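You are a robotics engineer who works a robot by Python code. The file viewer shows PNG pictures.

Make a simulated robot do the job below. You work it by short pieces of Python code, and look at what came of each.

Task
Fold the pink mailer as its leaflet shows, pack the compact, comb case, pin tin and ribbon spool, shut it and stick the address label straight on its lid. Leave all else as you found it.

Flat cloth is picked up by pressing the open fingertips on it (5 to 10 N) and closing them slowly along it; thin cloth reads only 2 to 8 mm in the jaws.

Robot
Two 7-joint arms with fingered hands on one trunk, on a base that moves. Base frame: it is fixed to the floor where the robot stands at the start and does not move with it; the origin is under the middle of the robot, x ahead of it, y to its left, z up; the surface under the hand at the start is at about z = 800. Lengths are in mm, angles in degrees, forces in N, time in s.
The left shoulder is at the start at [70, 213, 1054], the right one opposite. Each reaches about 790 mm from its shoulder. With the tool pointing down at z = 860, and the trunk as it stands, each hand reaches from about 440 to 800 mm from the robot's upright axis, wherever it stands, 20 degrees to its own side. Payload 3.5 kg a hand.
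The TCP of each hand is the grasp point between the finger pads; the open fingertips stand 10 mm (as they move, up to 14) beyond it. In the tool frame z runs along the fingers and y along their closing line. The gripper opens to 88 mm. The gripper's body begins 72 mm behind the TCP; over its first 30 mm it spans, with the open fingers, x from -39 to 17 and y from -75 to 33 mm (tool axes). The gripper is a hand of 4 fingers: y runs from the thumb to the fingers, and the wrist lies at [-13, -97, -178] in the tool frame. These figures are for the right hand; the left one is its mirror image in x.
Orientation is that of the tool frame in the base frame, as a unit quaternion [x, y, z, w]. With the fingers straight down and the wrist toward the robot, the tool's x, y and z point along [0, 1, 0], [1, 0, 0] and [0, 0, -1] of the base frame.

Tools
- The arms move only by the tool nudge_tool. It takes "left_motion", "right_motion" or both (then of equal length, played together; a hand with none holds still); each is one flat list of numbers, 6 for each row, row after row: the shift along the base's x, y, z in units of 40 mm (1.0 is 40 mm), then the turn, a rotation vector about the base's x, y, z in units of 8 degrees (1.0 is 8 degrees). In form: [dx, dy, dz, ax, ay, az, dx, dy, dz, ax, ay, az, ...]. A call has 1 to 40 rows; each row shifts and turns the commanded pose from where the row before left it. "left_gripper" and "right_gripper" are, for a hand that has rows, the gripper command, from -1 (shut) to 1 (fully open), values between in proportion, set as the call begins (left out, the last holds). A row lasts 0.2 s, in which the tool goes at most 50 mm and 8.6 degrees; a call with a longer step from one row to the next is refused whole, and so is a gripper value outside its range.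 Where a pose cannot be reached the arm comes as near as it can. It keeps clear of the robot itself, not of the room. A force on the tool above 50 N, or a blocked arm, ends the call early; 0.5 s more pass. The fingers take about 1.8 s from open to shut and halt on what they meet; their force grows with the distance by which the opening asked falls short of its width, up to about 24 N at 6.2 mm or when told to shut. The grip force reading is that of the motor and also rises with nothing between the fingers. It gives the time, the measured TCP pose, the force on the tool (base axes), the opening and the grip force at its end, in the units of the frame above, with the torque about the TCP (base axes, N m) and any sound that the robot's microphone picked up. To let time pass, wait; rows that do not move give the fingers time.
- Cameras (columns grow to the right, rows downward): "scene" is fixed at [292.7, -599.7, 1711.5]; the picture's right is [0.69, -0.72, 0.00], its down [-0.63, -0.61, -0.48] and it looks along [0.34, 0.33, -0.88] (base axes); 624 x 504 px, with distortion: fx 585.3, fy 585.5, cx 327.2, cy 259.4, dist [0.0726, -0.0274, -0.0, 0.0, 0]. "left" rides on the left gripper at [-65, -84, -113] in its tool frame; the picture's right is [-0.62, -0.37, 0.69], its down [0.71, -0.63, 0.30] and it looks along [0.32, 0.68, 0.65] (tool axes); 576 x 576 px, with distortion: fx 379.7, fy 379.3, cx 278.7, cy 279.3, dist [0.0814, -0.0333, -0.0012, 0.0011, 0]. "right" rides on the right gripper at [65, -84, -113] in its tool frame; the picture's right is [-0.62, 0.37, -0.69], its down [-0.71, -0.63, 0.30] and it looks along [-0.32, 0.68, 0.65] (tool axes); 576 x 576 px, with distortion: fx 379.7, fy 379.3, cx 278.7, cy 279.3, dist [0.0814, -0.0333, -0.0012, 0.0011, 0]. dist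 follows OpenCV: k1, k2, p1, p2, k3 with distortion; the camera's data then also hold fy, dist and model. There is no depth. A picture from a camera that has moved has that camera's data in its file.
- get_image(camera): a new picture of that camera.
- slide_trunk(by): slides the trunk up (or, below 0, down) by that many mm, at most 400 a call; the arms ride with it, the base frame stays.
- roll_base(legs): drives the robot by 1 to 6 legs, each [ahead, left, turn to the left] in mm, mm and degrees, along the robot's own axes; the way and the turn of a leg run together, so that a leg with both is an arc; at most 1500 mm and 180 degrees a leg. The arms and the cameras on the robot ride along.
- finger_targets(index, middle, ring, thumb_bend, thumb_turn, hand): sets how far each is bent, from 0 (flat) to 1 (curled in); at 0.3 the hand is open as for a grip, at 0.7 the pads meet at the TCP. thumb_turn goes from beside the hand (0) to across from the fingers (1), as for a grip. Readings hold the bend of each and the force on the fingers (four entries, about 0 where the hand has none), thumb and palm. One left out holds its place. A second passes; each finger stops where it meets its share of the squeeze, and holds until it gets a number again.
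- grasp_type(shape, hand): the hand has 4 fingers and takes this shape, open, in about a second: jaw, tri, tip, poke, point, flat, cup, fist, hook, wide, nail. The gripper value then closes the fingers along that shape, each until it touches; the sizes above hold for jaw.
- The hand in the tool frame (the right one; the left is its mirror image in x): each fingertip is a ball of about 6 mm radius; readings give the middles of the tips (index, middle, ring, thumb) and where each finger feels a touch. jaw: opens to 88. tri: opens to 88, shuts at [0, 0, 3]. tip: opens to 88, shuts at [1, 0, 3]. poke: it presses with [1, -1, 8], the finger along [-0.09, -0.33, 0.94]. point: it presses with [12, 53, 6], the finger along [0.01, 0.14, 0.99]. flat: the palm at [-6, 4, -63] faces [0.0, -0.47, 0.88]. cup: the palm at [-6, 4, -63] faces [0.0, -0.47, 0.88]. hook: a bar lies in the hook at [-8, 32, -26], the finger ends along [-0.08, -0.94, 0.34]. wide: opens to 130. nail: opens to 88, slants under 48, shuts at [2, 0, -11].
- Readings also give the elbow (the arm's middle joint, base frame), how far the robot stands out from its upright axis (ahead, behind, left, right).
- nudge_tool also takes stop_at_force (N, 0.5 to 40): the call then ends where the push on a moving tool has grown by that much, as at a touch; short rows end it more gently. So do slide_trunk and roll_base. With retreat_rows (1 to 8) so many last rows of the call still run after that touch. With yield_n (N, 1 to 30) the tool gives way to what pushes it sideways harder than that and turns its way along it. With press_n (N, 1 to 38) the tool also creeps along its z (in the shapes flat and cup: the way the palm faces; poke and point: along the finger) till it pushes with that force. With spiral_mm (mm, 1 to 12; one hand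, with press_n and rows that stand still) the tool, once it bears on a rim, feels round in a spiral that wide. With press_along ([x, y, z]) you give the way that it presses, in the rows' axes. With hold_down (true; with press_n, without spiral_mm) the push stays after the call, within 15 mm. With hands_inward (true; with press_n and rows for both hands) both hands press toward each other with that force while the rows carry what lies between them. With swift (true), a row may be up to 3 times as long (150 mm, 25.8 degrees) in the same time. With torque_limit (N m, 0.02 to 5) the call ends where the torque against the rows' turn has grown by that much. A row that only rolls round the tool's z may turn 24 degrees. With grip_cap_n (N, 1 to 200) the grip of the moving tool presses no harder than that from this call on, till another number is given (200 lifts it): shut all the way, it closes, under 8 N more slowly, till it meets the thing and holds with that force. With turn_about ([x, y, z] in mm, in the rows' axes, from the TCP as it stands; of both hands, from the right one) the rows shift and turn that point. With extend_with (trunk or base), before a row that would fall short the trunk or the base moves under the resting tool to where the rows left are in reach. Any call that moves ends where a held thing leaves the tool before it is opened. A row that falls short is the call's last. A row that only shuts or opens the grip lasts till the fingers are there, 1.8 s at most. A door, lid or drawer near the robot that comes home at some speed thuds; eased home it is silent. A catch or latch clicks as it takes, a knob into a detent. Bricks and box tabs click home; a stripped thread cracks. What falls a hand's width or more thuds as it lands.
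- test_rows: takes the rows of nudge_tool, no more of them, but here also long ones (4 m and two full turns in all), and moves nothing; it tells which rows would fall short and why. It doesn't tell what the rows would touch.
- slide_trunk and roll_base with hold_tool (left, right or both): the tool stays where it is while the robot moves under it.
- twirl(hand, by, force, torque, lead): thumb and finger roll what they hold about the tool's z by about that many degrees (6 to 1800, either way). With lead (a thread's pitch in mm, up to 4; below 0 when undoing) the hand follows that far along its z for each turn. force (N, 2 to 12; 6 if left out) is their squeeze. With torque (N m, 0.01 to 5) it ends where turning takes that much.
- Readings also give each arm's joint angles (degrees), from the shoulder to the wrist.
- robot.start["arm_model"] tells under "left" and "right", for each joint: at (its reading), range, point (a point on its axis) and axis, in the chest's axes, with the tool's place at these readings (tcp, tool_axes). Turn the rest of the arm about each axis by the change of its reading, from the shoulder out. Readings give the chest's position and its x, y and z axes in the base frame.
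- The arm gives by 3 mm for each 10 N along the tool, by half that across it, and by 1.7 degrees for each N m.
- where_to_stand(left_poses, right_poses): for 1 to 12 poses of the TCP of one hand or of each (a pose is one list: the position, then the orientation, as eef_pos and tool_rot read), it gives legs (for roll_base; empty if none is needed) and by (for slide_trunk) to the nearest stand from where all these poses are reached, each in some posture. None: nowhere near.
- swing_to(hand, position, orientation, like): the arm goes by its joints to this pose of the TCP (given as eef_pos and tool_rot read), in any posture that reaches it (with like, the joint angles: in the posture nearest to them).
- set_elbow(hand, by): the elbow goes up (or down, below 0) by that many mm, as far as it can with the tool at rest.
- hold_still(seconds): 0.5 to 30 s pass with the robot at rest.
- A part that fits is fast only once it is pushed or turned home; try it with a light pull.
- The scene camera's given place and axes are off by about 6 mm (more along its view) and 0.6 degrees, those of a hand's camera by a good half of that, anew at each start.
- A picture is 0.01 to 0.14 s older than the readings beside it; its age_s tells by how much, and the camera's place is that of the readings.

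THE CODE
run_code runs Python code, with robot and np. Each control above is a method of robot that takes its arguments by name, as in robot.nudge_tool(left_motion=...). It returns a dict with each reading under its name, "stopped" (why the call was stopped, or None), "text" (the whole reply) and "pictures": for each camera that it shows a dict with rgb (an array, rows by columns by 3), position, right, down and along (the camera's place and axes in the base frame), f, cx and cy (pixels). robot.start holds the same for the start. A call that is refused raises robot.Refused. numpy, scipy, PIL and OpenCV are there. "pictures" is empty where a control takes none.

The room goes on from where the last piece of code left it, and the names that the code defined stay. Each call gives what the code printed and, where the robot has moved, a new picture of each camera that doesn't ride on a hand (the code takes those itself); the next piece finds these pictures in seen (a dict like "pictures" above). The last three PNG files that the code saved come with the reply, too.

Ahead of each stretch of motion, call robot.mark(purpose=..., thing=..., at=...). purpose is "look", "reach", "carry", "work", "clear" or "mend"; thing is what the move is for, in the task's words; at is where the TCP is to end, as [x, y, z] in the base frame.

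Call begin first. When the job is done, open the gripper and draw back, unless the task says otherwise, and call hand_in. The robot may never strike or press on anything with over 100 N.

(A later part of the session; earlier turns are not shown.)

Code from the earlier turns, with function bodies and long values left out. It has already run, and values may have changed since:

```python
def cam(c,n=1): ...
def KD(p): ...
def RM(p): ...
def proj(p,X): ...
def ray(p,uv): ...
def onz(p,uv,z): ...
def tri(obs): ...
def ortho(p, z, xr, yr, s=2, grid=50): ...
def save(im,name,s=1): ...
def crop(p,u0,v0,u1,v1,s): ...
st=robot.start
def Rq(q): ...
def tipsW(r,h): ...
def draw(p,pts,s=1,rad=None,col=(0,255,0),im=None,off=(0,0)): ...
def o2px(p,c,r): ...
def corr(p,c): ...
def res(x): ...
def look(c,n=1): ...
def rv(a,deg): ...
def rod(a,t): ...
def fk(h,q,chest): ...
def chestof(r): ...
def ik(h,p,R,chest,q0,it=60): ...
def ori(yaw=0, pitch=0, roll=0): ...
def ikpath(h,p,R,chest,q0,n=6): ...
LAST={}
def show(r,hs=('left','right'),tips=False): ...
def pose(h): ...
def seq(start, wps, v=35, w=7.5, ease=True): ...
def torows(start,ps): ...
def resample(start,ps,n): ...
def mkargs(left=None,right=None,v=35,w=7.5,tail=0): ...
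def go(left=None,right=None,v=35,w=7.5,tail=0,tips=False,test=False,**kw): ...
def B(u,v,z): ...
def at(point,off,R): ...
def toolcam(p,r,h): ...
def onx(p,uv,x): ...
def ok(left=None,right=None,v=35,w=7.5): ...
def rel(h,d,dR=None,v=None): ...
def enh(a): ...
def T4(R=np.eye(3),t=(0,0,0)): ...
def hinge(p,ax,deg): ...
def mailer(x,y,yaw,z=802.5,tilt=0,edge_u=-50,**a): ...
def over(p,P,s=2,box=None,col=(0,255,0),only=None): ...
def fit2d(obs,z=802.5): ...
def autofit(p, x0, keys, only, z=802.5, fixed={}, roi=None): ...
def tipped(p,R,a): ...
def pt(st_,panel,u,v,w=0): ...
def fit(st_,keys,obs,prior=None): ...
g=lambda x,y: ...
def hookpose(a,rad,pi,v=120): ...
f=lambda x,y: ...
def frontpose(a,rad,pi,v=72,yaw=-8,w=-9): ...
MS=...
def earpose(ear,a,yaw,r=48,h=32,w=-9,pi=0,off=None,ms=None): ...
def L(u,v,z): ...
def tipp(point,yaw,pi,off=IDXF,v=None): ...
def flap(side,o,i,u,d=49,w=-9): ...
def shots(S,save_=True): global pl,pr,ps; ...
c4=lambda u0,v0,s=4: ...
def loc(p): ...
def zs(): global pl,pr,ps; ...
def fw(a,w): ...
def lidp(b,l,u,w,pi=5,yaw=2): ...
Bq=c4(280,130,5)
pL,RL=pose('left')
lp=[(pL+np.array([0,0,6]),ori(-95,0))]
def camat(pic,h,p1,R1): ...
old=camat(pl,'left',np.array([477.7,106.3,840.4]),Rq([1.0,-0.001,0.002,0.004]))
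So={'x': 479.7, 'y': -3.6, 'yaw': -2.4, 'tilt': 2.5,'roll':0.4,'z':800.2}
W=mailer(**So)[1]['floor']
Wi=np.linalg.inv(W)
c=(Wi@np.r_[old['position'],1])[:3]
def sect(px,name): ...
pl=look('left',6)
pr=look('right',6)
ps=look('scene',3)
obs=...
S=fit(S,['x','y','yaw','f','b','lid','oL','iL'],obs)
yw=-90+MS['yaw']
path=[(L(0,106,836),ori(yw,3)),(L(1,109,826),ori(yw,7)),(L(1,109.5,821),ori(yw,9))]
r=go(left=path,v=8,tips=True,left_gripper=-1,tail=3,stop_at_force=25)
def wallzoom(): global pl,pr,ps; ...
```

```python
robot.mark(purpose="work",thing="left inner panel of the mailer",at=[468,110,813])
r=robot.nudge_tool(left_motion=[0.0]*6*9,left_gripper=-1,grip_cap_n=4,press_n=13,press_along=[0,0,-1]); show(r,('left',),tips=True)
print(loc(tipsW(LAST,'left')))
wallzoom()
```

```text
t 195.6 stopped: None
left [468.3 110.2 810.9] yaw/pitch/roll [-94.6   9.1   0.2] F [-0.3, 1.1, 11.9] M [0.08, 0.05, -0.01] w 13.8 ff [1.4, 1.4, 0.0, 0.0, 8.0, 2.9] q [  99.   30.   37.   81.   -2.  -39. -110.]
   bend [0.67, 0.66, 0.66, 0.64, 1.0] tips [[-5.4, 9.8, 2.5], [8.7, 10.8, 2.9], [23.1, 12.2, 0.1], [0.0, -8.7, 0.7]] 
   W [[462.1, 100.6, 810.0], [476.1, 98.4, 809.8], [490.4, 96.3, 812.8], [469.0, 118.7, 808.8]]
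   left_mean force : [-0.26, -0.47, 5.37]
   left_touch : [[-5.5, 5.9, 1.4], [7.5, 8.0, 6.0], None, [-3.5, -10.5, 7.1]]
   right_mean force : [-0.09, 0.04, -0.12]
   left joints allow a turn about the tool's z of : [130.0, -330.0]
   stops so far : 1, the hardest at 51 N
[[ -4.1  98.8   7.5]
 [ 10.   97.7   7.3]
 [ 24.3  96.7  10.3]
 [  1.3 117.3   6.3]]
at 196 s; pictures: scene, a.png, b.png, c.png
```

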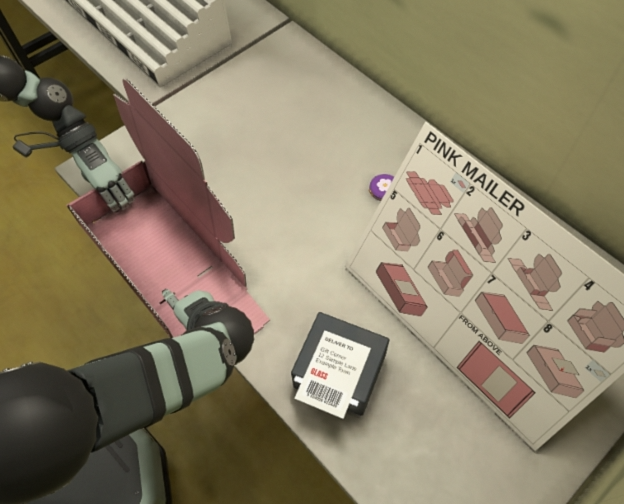

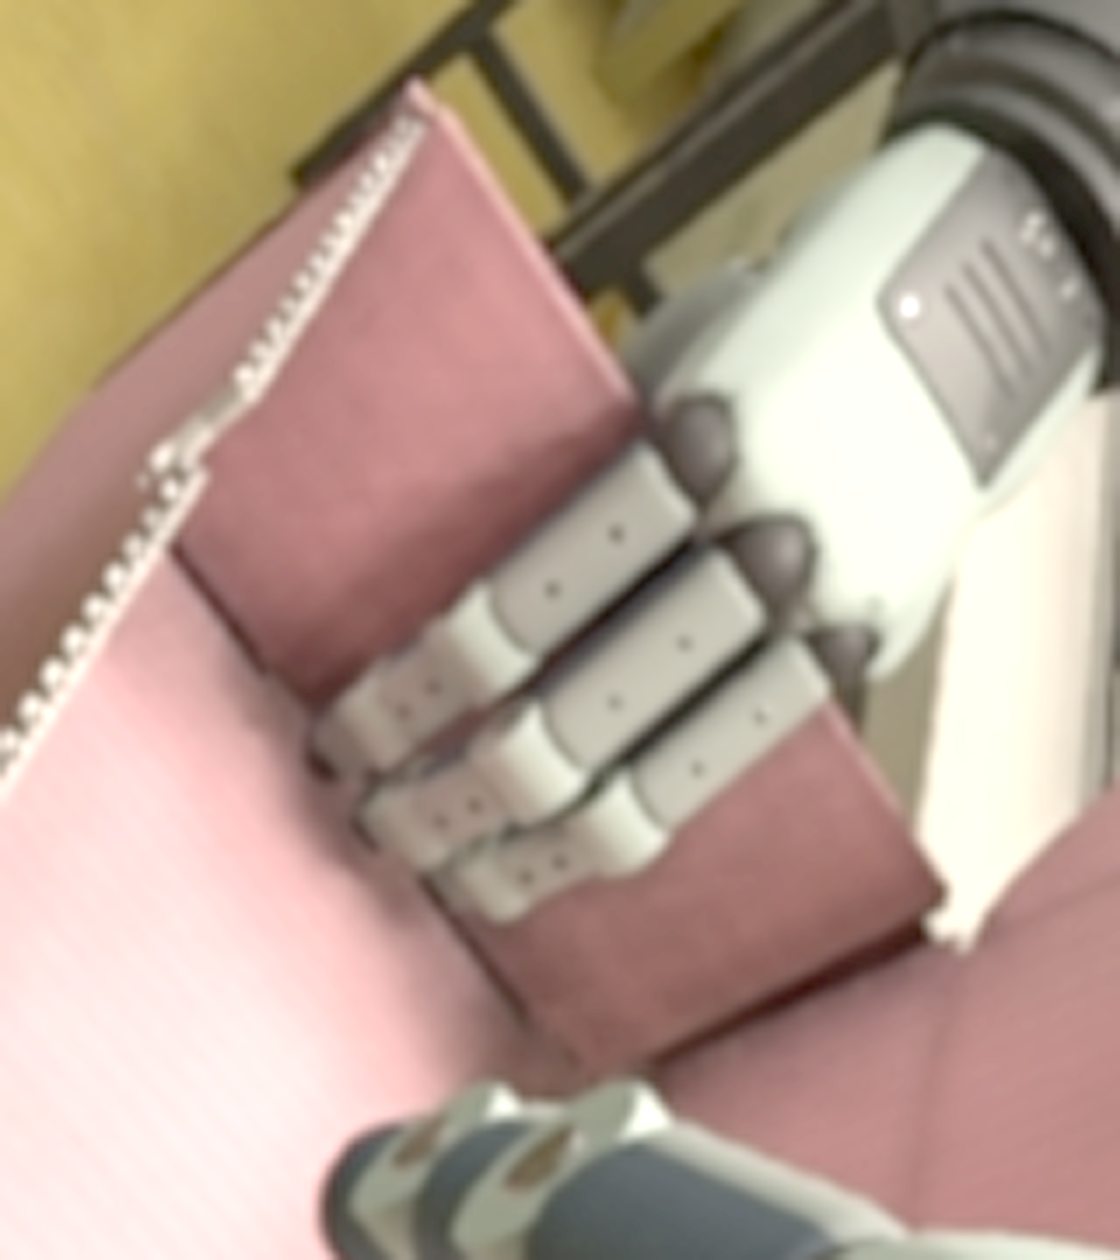

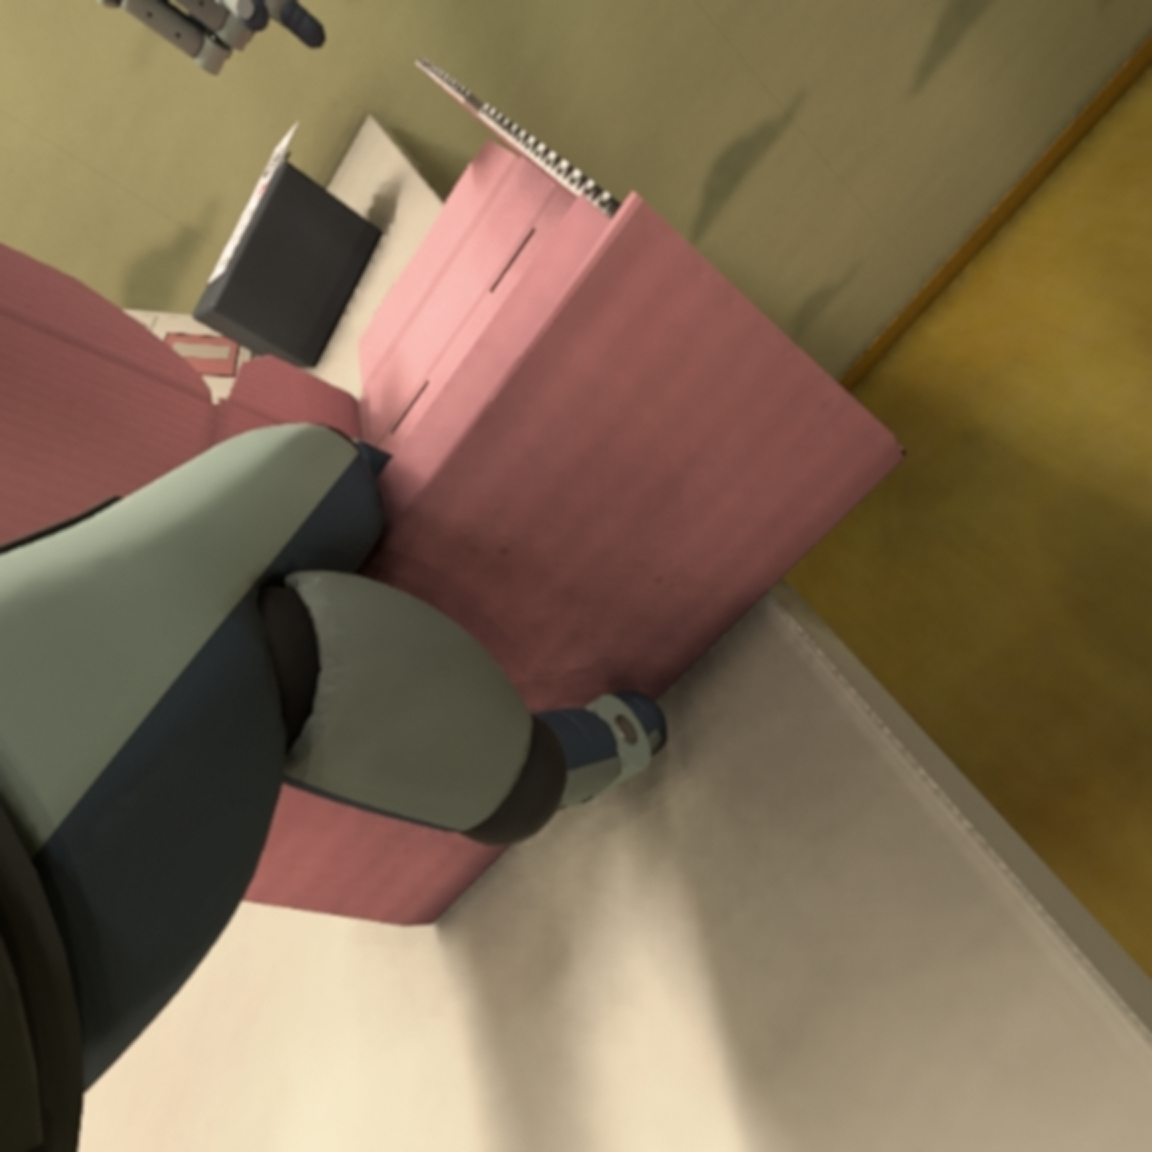

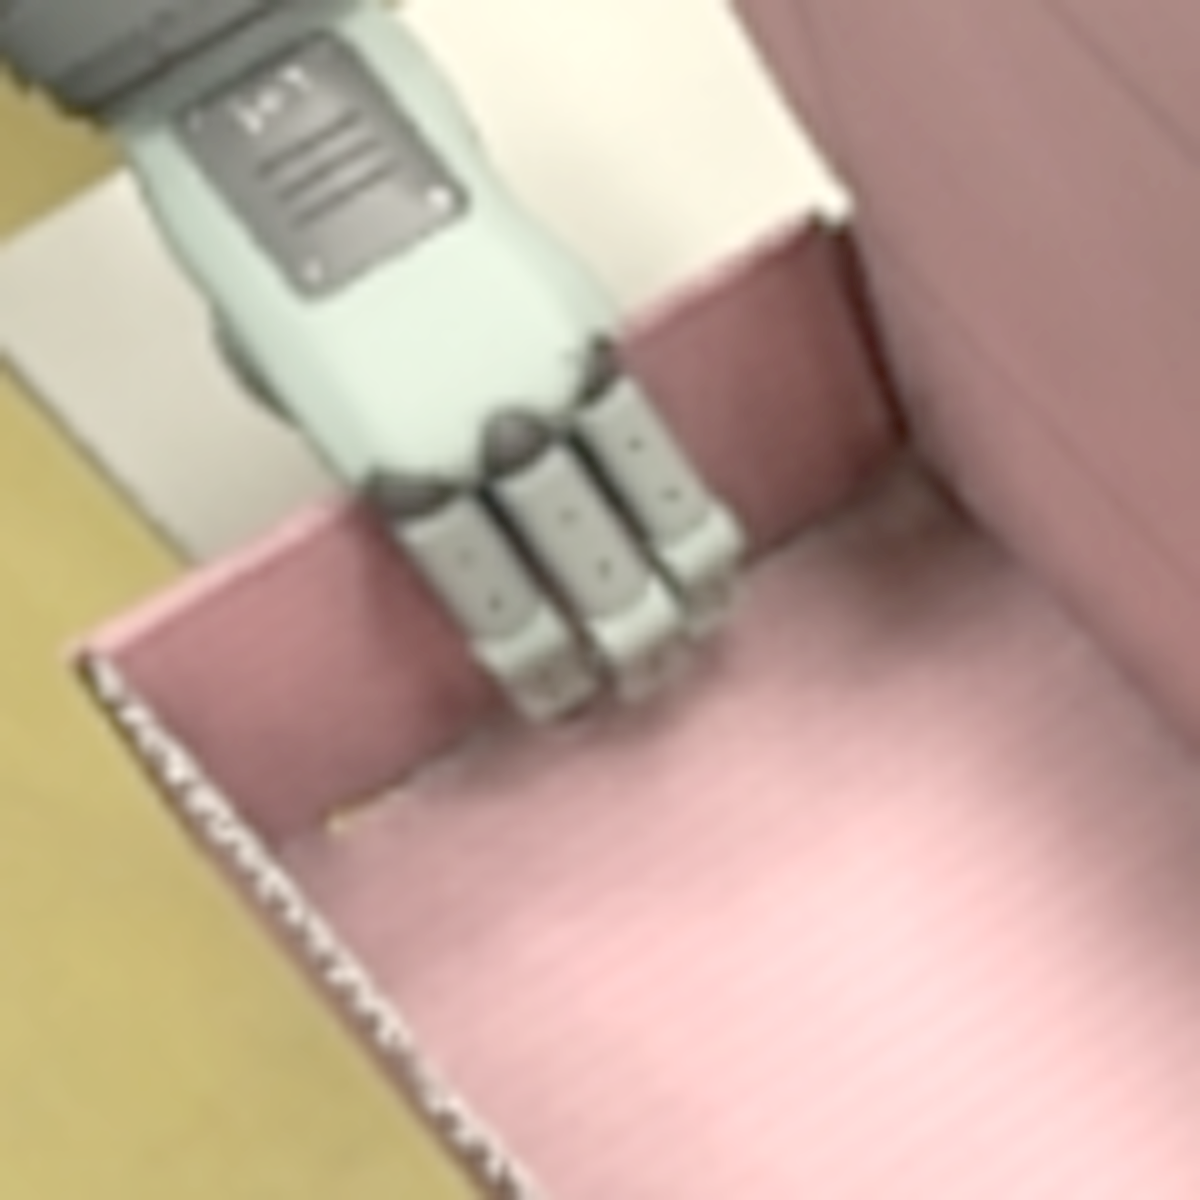

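```python
robot.mark(purpose="clear",thing="left inner panel of the mailer",at=[468,110,811])
r=robot.finger_targets(index=0.52,middle=0.52,ring=0.52,hand='left'); show(r,('left',),tips=True)
print(loc(tipsW(LAST,'left')))
wallzoom()
```

```text
t 196.5 stopped: None
left [468.6 110.7 810.7] yaw/pitch/roll [-94.6   8.9   0.4] F [0.1, 3.8, 13.0] M [0.03, 0.04, -0.02] w 7.8 ff [0.2, 0.5, 0.0, 0.0, 8.6, 4.2] q [  99.   30.   37.   81.   -2.  -39. -110.]
   bend [0.64, 0.64, 0.62, 0.64, 1.0] tips [[-3.8, 12.5, 2.3], [8.1, 12.4, 2.5], [22.4, 15.9, 0.0], [-1.3, -8.4, 0.5]] 
   W [[463.8, 98.3, 810.3], [475.7, 97.5, 810.2], [489.7, 93.3, 813.3], [468.0, 119.0, 808.9]]
   left_mean force : [-0.24, 2.05, 12.23]
   left_touch : [None, [7.6, 8.7, 3.9], None, [-3.0, -9.2, 6.5]]
   right_mean force : [0.23, -0.29, 0.15]
   stops so far : 1, the hardest at 51 N
[[ -2.3  96.7   7.8]
 [  9.6  96.7   7.7]
 [ 23.9  93.6  10.8]
 [  0.2 117.6   6.4]]
at 197 s; pictures: scene, a.png, b.png, c.png
```

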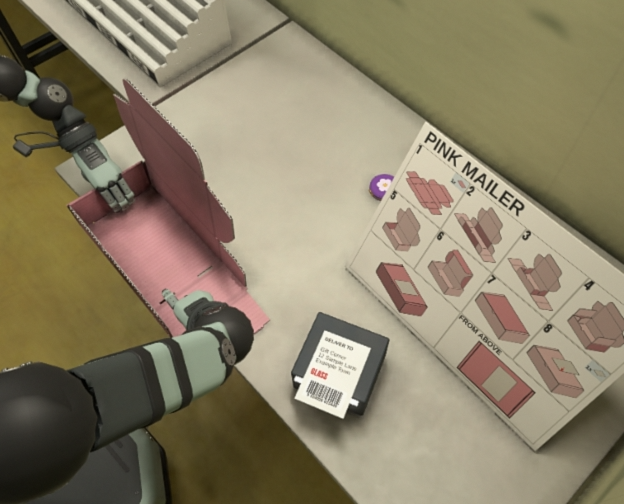

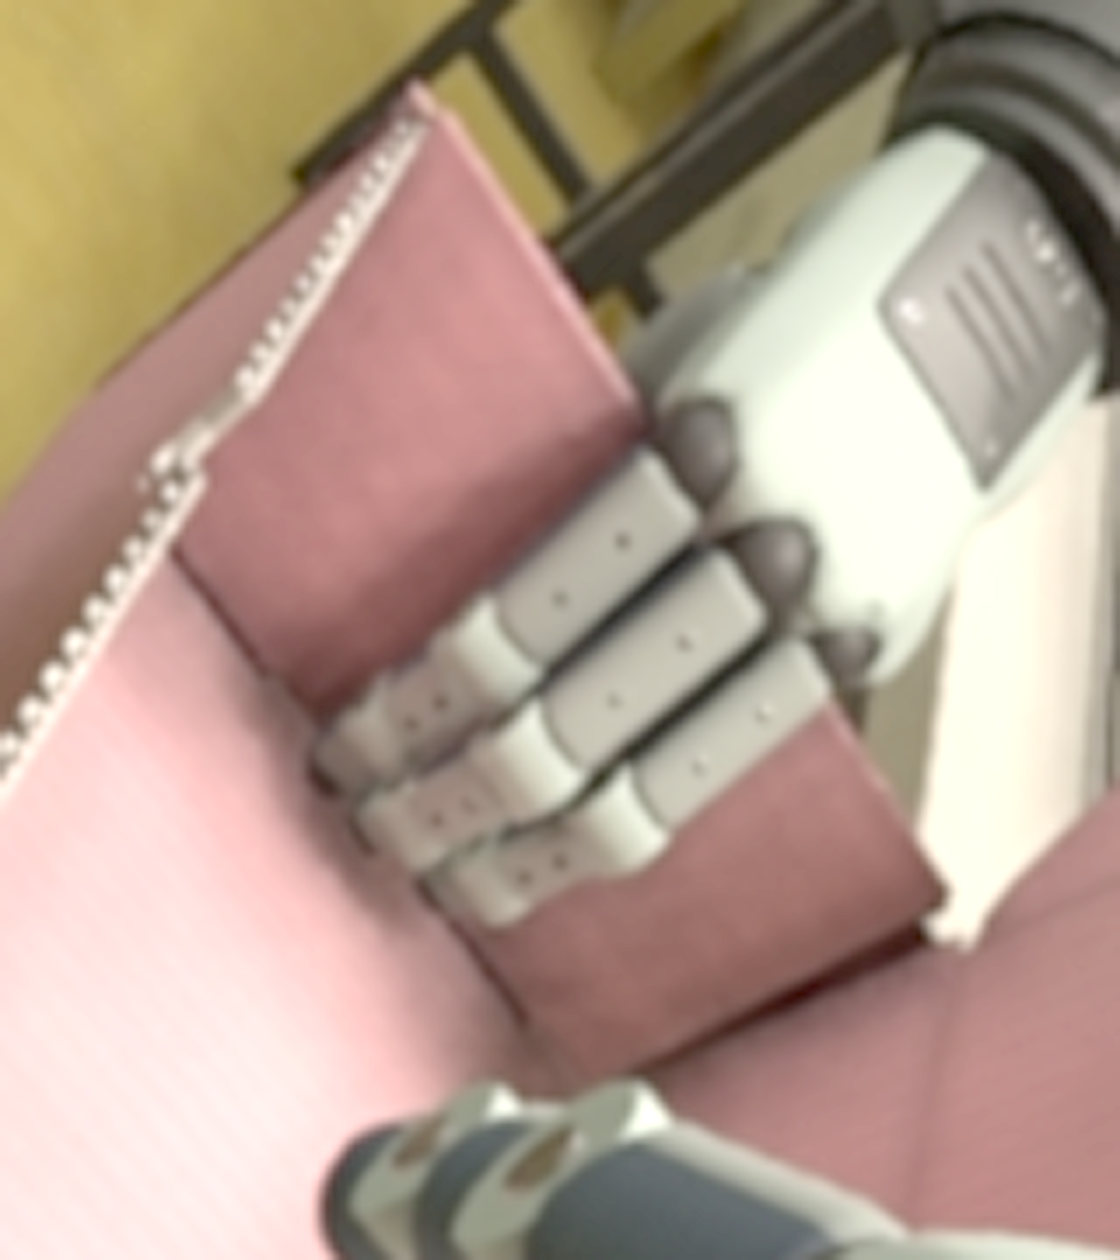

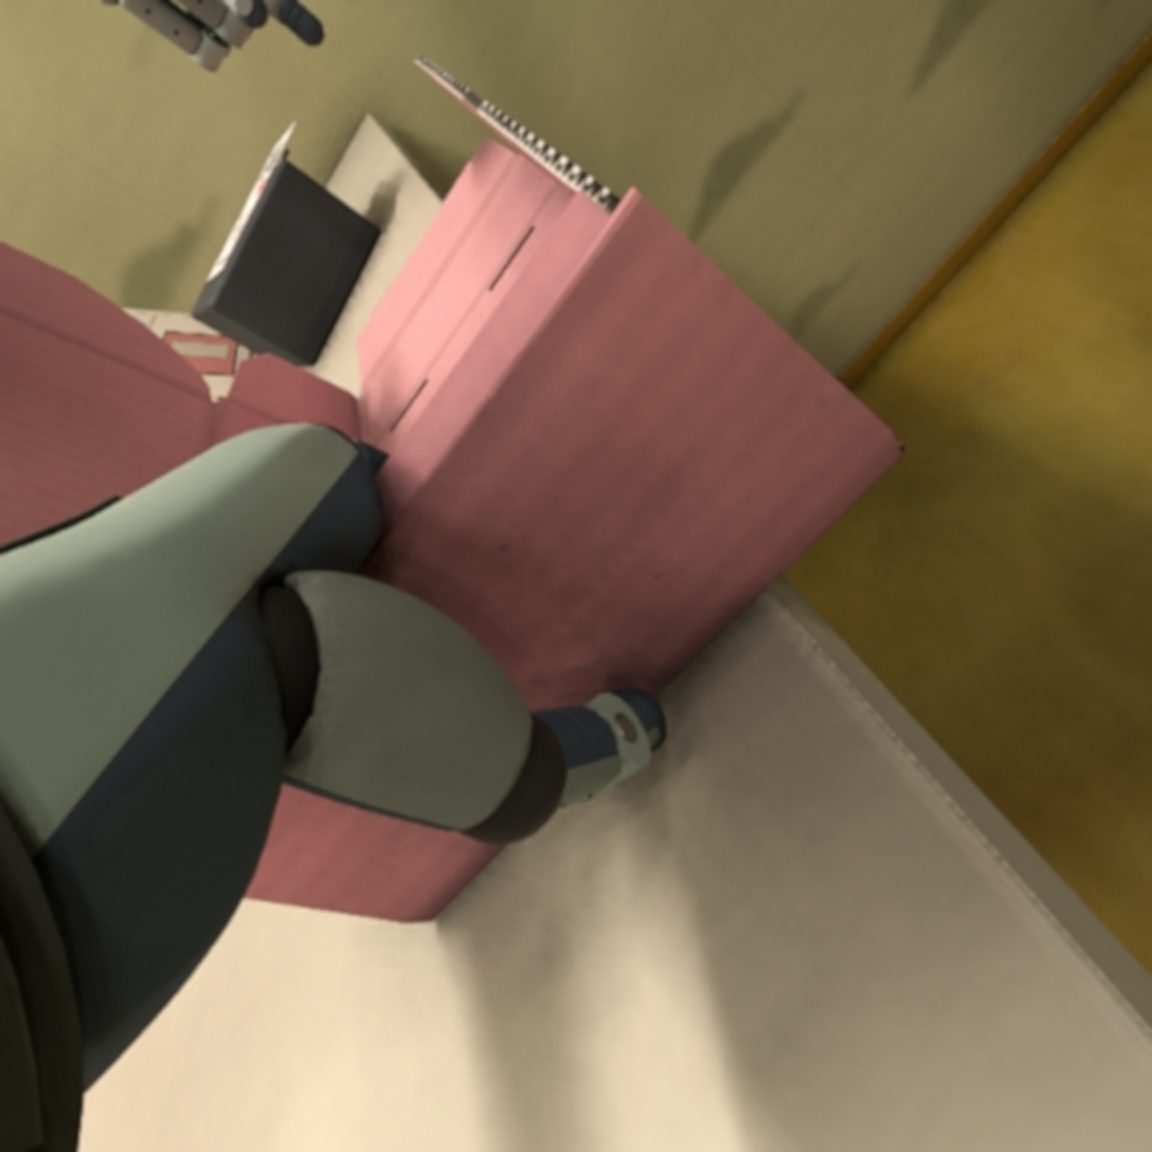

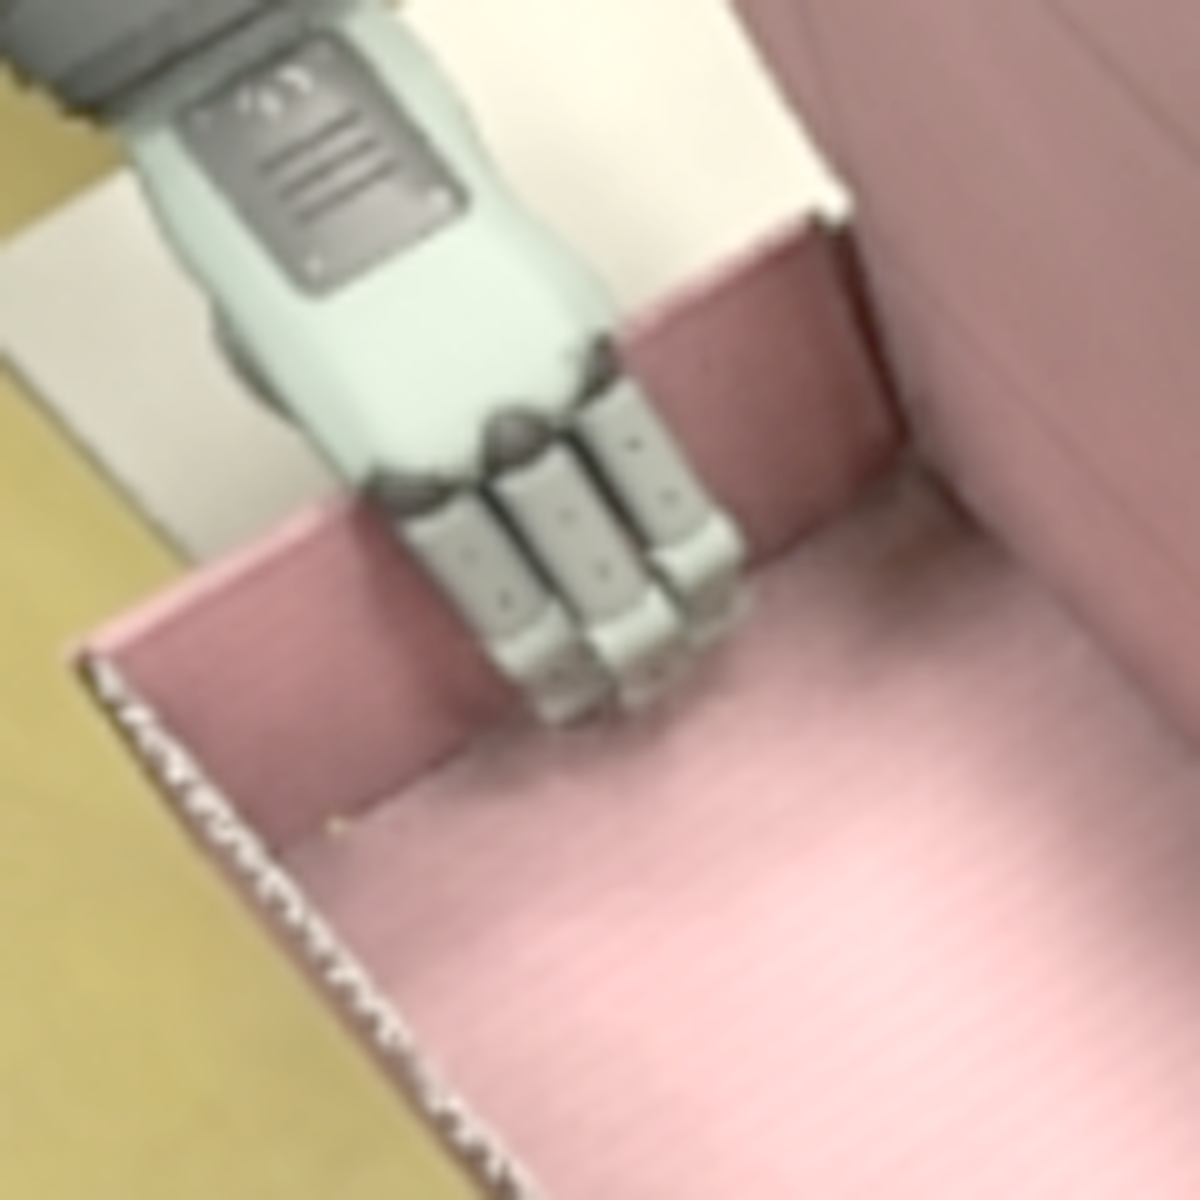

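```python
pL,RL=pose('left'); lp=[(pL+np.array([0,-2,12]),ori(-94.5,5)),(pL+np.array([0,-3,34]),ori(-94.5,0))]
robot.mark(purpose="clear",thing="left side wall of the mailer",at=np.round(lp[-1][0]).tolist())
r=go(left=lp,v=8,tips=True,left_gripper=-0.15,grip_cap_n=200)
wallzoom()
```

```text
t 198.0 stopped: None
left [468.6 107.3 838.4] yaw/pitch/roll [-94.6  -0.2  -0.2] F [0.4, -0.7, 0.4] M [-0.05, -0.03, 0.01] w 40.3 ff [0.1, 0.2, 0.0, 0.0, 0.1, 0.1] q [ 108.   26.   34.   87.    5.  -35. -106.]
   bend [0.52, 0.52, 0.53, 0.5, 1.0] tips [[-5.1, 26.2, 2.5], [9.2, 26.5, 2.7], [22.7, 26.1, -0.8], [0.3, -26.7, 1.3]] 
   W [[461.4, 81.6, 835.8], [475.6, 80.2, 835.6], [489.1, 79.5, 839.0], [471.0, 133.9, 837.2]]
right [ 400.3 -244.3  898.6] yaw/pitch/roll [79.8  0.1 -0.1] F [-1.4, 0.9, 0.3] M [0.0, -0.01, 0.01] w 97.4 ff [0.0, 0.0, 0.1, 0.0, 0.0, 0.0] q [ 138.   37.   -1.  110.  -12.  -31. -100.]
   bend [0.0, 0.92, 0.92, 0.6, 0.97] tips [[10.4, 81.1, -21.0], [-8.9, -10.6, -35.8], [-19.4, -12.7, -39.9], [2.9, -28.8, 1.7]] 
   W [[404.4, -162.7, 919.8], [407.1, -256.4, 934.4], [417.1, -260.3, 938.5], [392.3, -272.1, 896.8]]
   left joints allow a turn about the tool's z of : [120.0, -200.0]
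   stops so far : 1, the hardest at 51 N
at 198 s; pictures: scene, a.png, b.png, c.png
```

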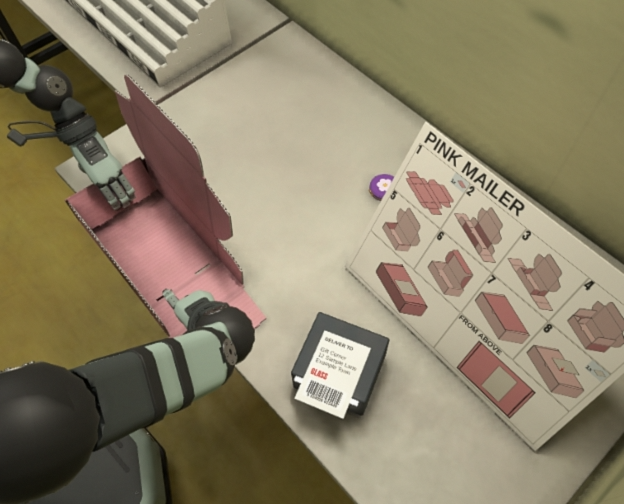

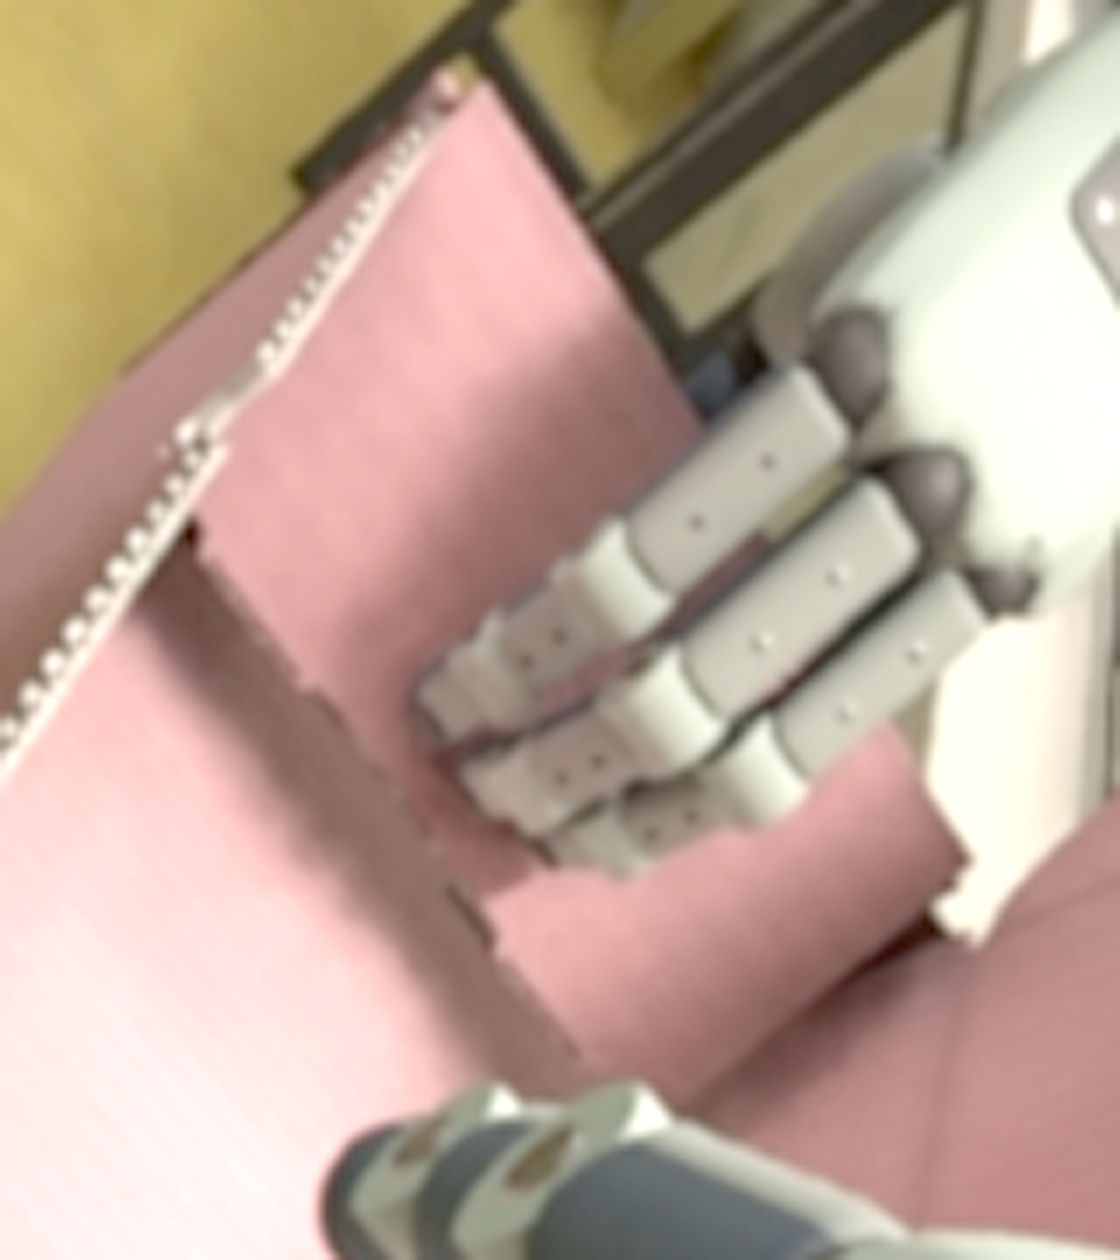

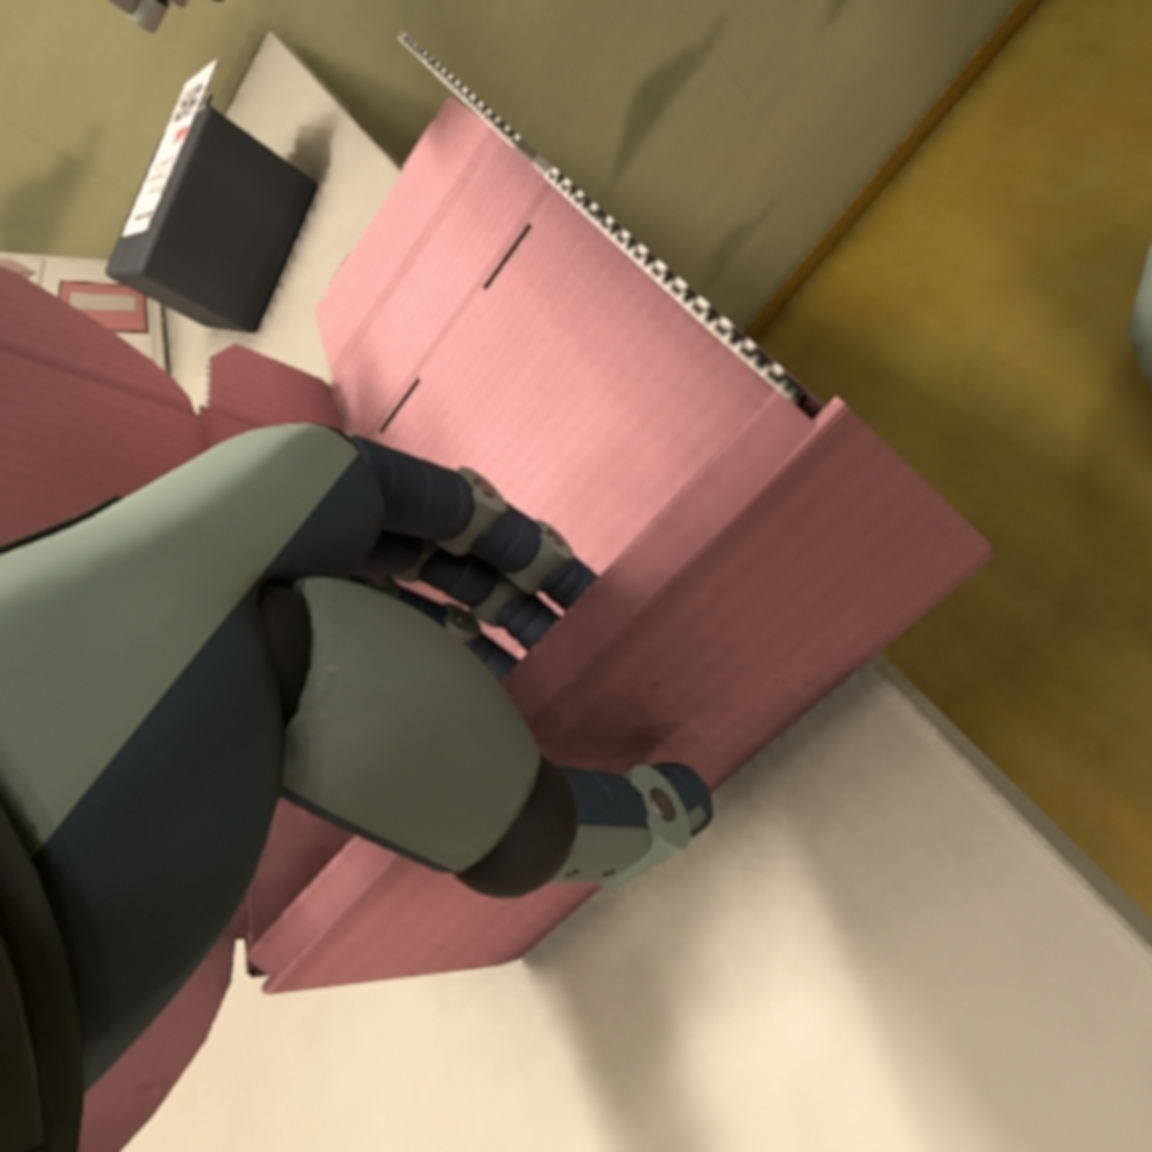

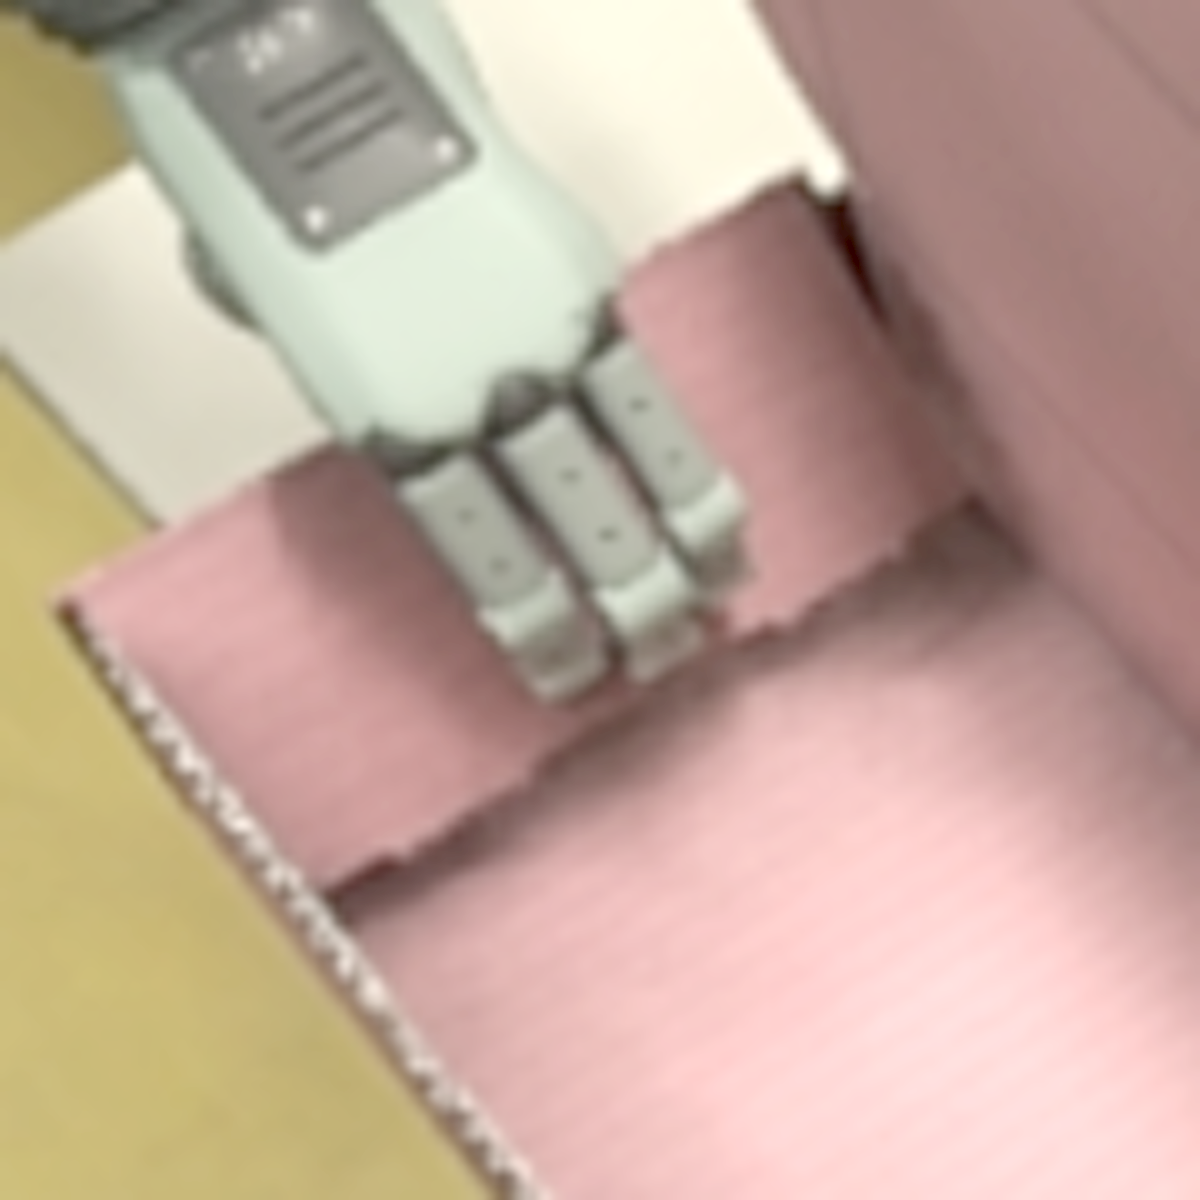

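```python
print([k for k in r.keys()]); print([k for k in st.keys() if k not in r])
pics={k:v for k,v in globals().items() if isinstance(v,dict) and 'rgb' in v}
for k,v in pics.items(): print(k,v['rgb'].shape,np.round(v['position']),np.round(v['along'],2))
import glob
print(glob.glob('*.png'))
ps=look('scene',16)
save(crop(ps,395,140,545,290,8),'a.png',1); save(crop(ps,360,190,510,340,8),'b.png',1); save(crop(ps,474,260,624,410,8),'c.png',1)
```

```text
['stopped', 'text', 'clock', 'left_eef_pos', 'left_tool_rot', 'left_ft_force', 'left_moment', 'left_gripper_width', 'left_grip_force', 'left_shape', 'left_bend', 'left_finger forces', 'left_fingertips', 'left_joint angles', 'left_elbow', 'right_eef_pos', 'right_tool_rot', 'right_ft_force', 'right_moment', 'right_gripper_width', 'right_grip_force', 'right_shape', 'right_bend', 'right_finger forces', 'right_fingertips', 'right_joint angles', 'right_elbow', "left joints allow a turn about the tool's z of", 'trunk travel left (down, up)', 'robot x, y, heading', 'stands out', 'chest position', 'chest axes', 'stops so far', 'pictures']
['arm_model']
S0 (504, 624, 3) [ 293. -600. 1712.] [ 0.34  0.33 -0.88]
L0 (576, 576, 3) [ 345.  166. 1032.] [ 0.68  0.33 -0.65]
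R0 (576, 576, 3) [ 438. -141. 1063.] [ 0.68 -0.32 -0.65]
Sc (504, 624, 3) [ 295. -604. 1718.] [ 0.35  0.33 -0.88]
Rc (576, 576, 3) [ 440. -146. 1063.] [ 0.68 -0.32 -0.66]
Lc (576, 576, 3) [ 345.  168. 1034.] [ 0.68  0.32 -0.66]
L1 (576, 576, 3) [ 541.  166. 1034.] [ 0.68  0.32 -0.66]
R1 (576, 576, 3) [ 636. -147. 1063.] [ 0.68 -0.32 -0.66]
L2 (576, 576, 3) [389. 247. 929.] [ 0.32 -0.68 -0.66]
TL (576, 576, 3) [ -64.  -84. -114.] [0.32 0.68 0.66]
TR (576, 576, 3) [  61.  -85. -112.] [-0.32  0.68  0.66]
L3 (576, 576, 3) [338. 329. 929.] [ 0.32 -0.69 -0.65]
S3 (504, 624, 3) [ 295. -604. 1718.] [ 0.35  0.33 -0.88]
Rr (576, 576, 3) [ 391. -107.  924.] [ 0.52  0.54 -0.67]
ps (504, 624, 3) [ 295. -604. 1718.] [ 0.35  0.33 -0.88]
pl (576, 576, 3) [412. 197. 955.] [ 0.26 -0.7  -0.66]
pr (576, 576, 3) [ 326. -315. 1010.] [ 0.44  0.61 -0.66]
PL_items1 (576, 576, 3) [500. 308. 926.] [ 0.42 -0.63 -0.65]
old (576, 576, 3) [413. 192. 953.] [ 0.32 -0.69 -0.65]
['o3.png', 'left0.png', 'r.png', 'tipsS.png', 'leaf.png', 'a.png', 'tips.png', 'c.png', 's.png', 'n.png', 'o1.png', 'right0.png', 'l.png', 'scene0.png', 'o2.png', 'o.png', 'b.png']
at 198 s; pictures: a.png, b.png, c.png
```

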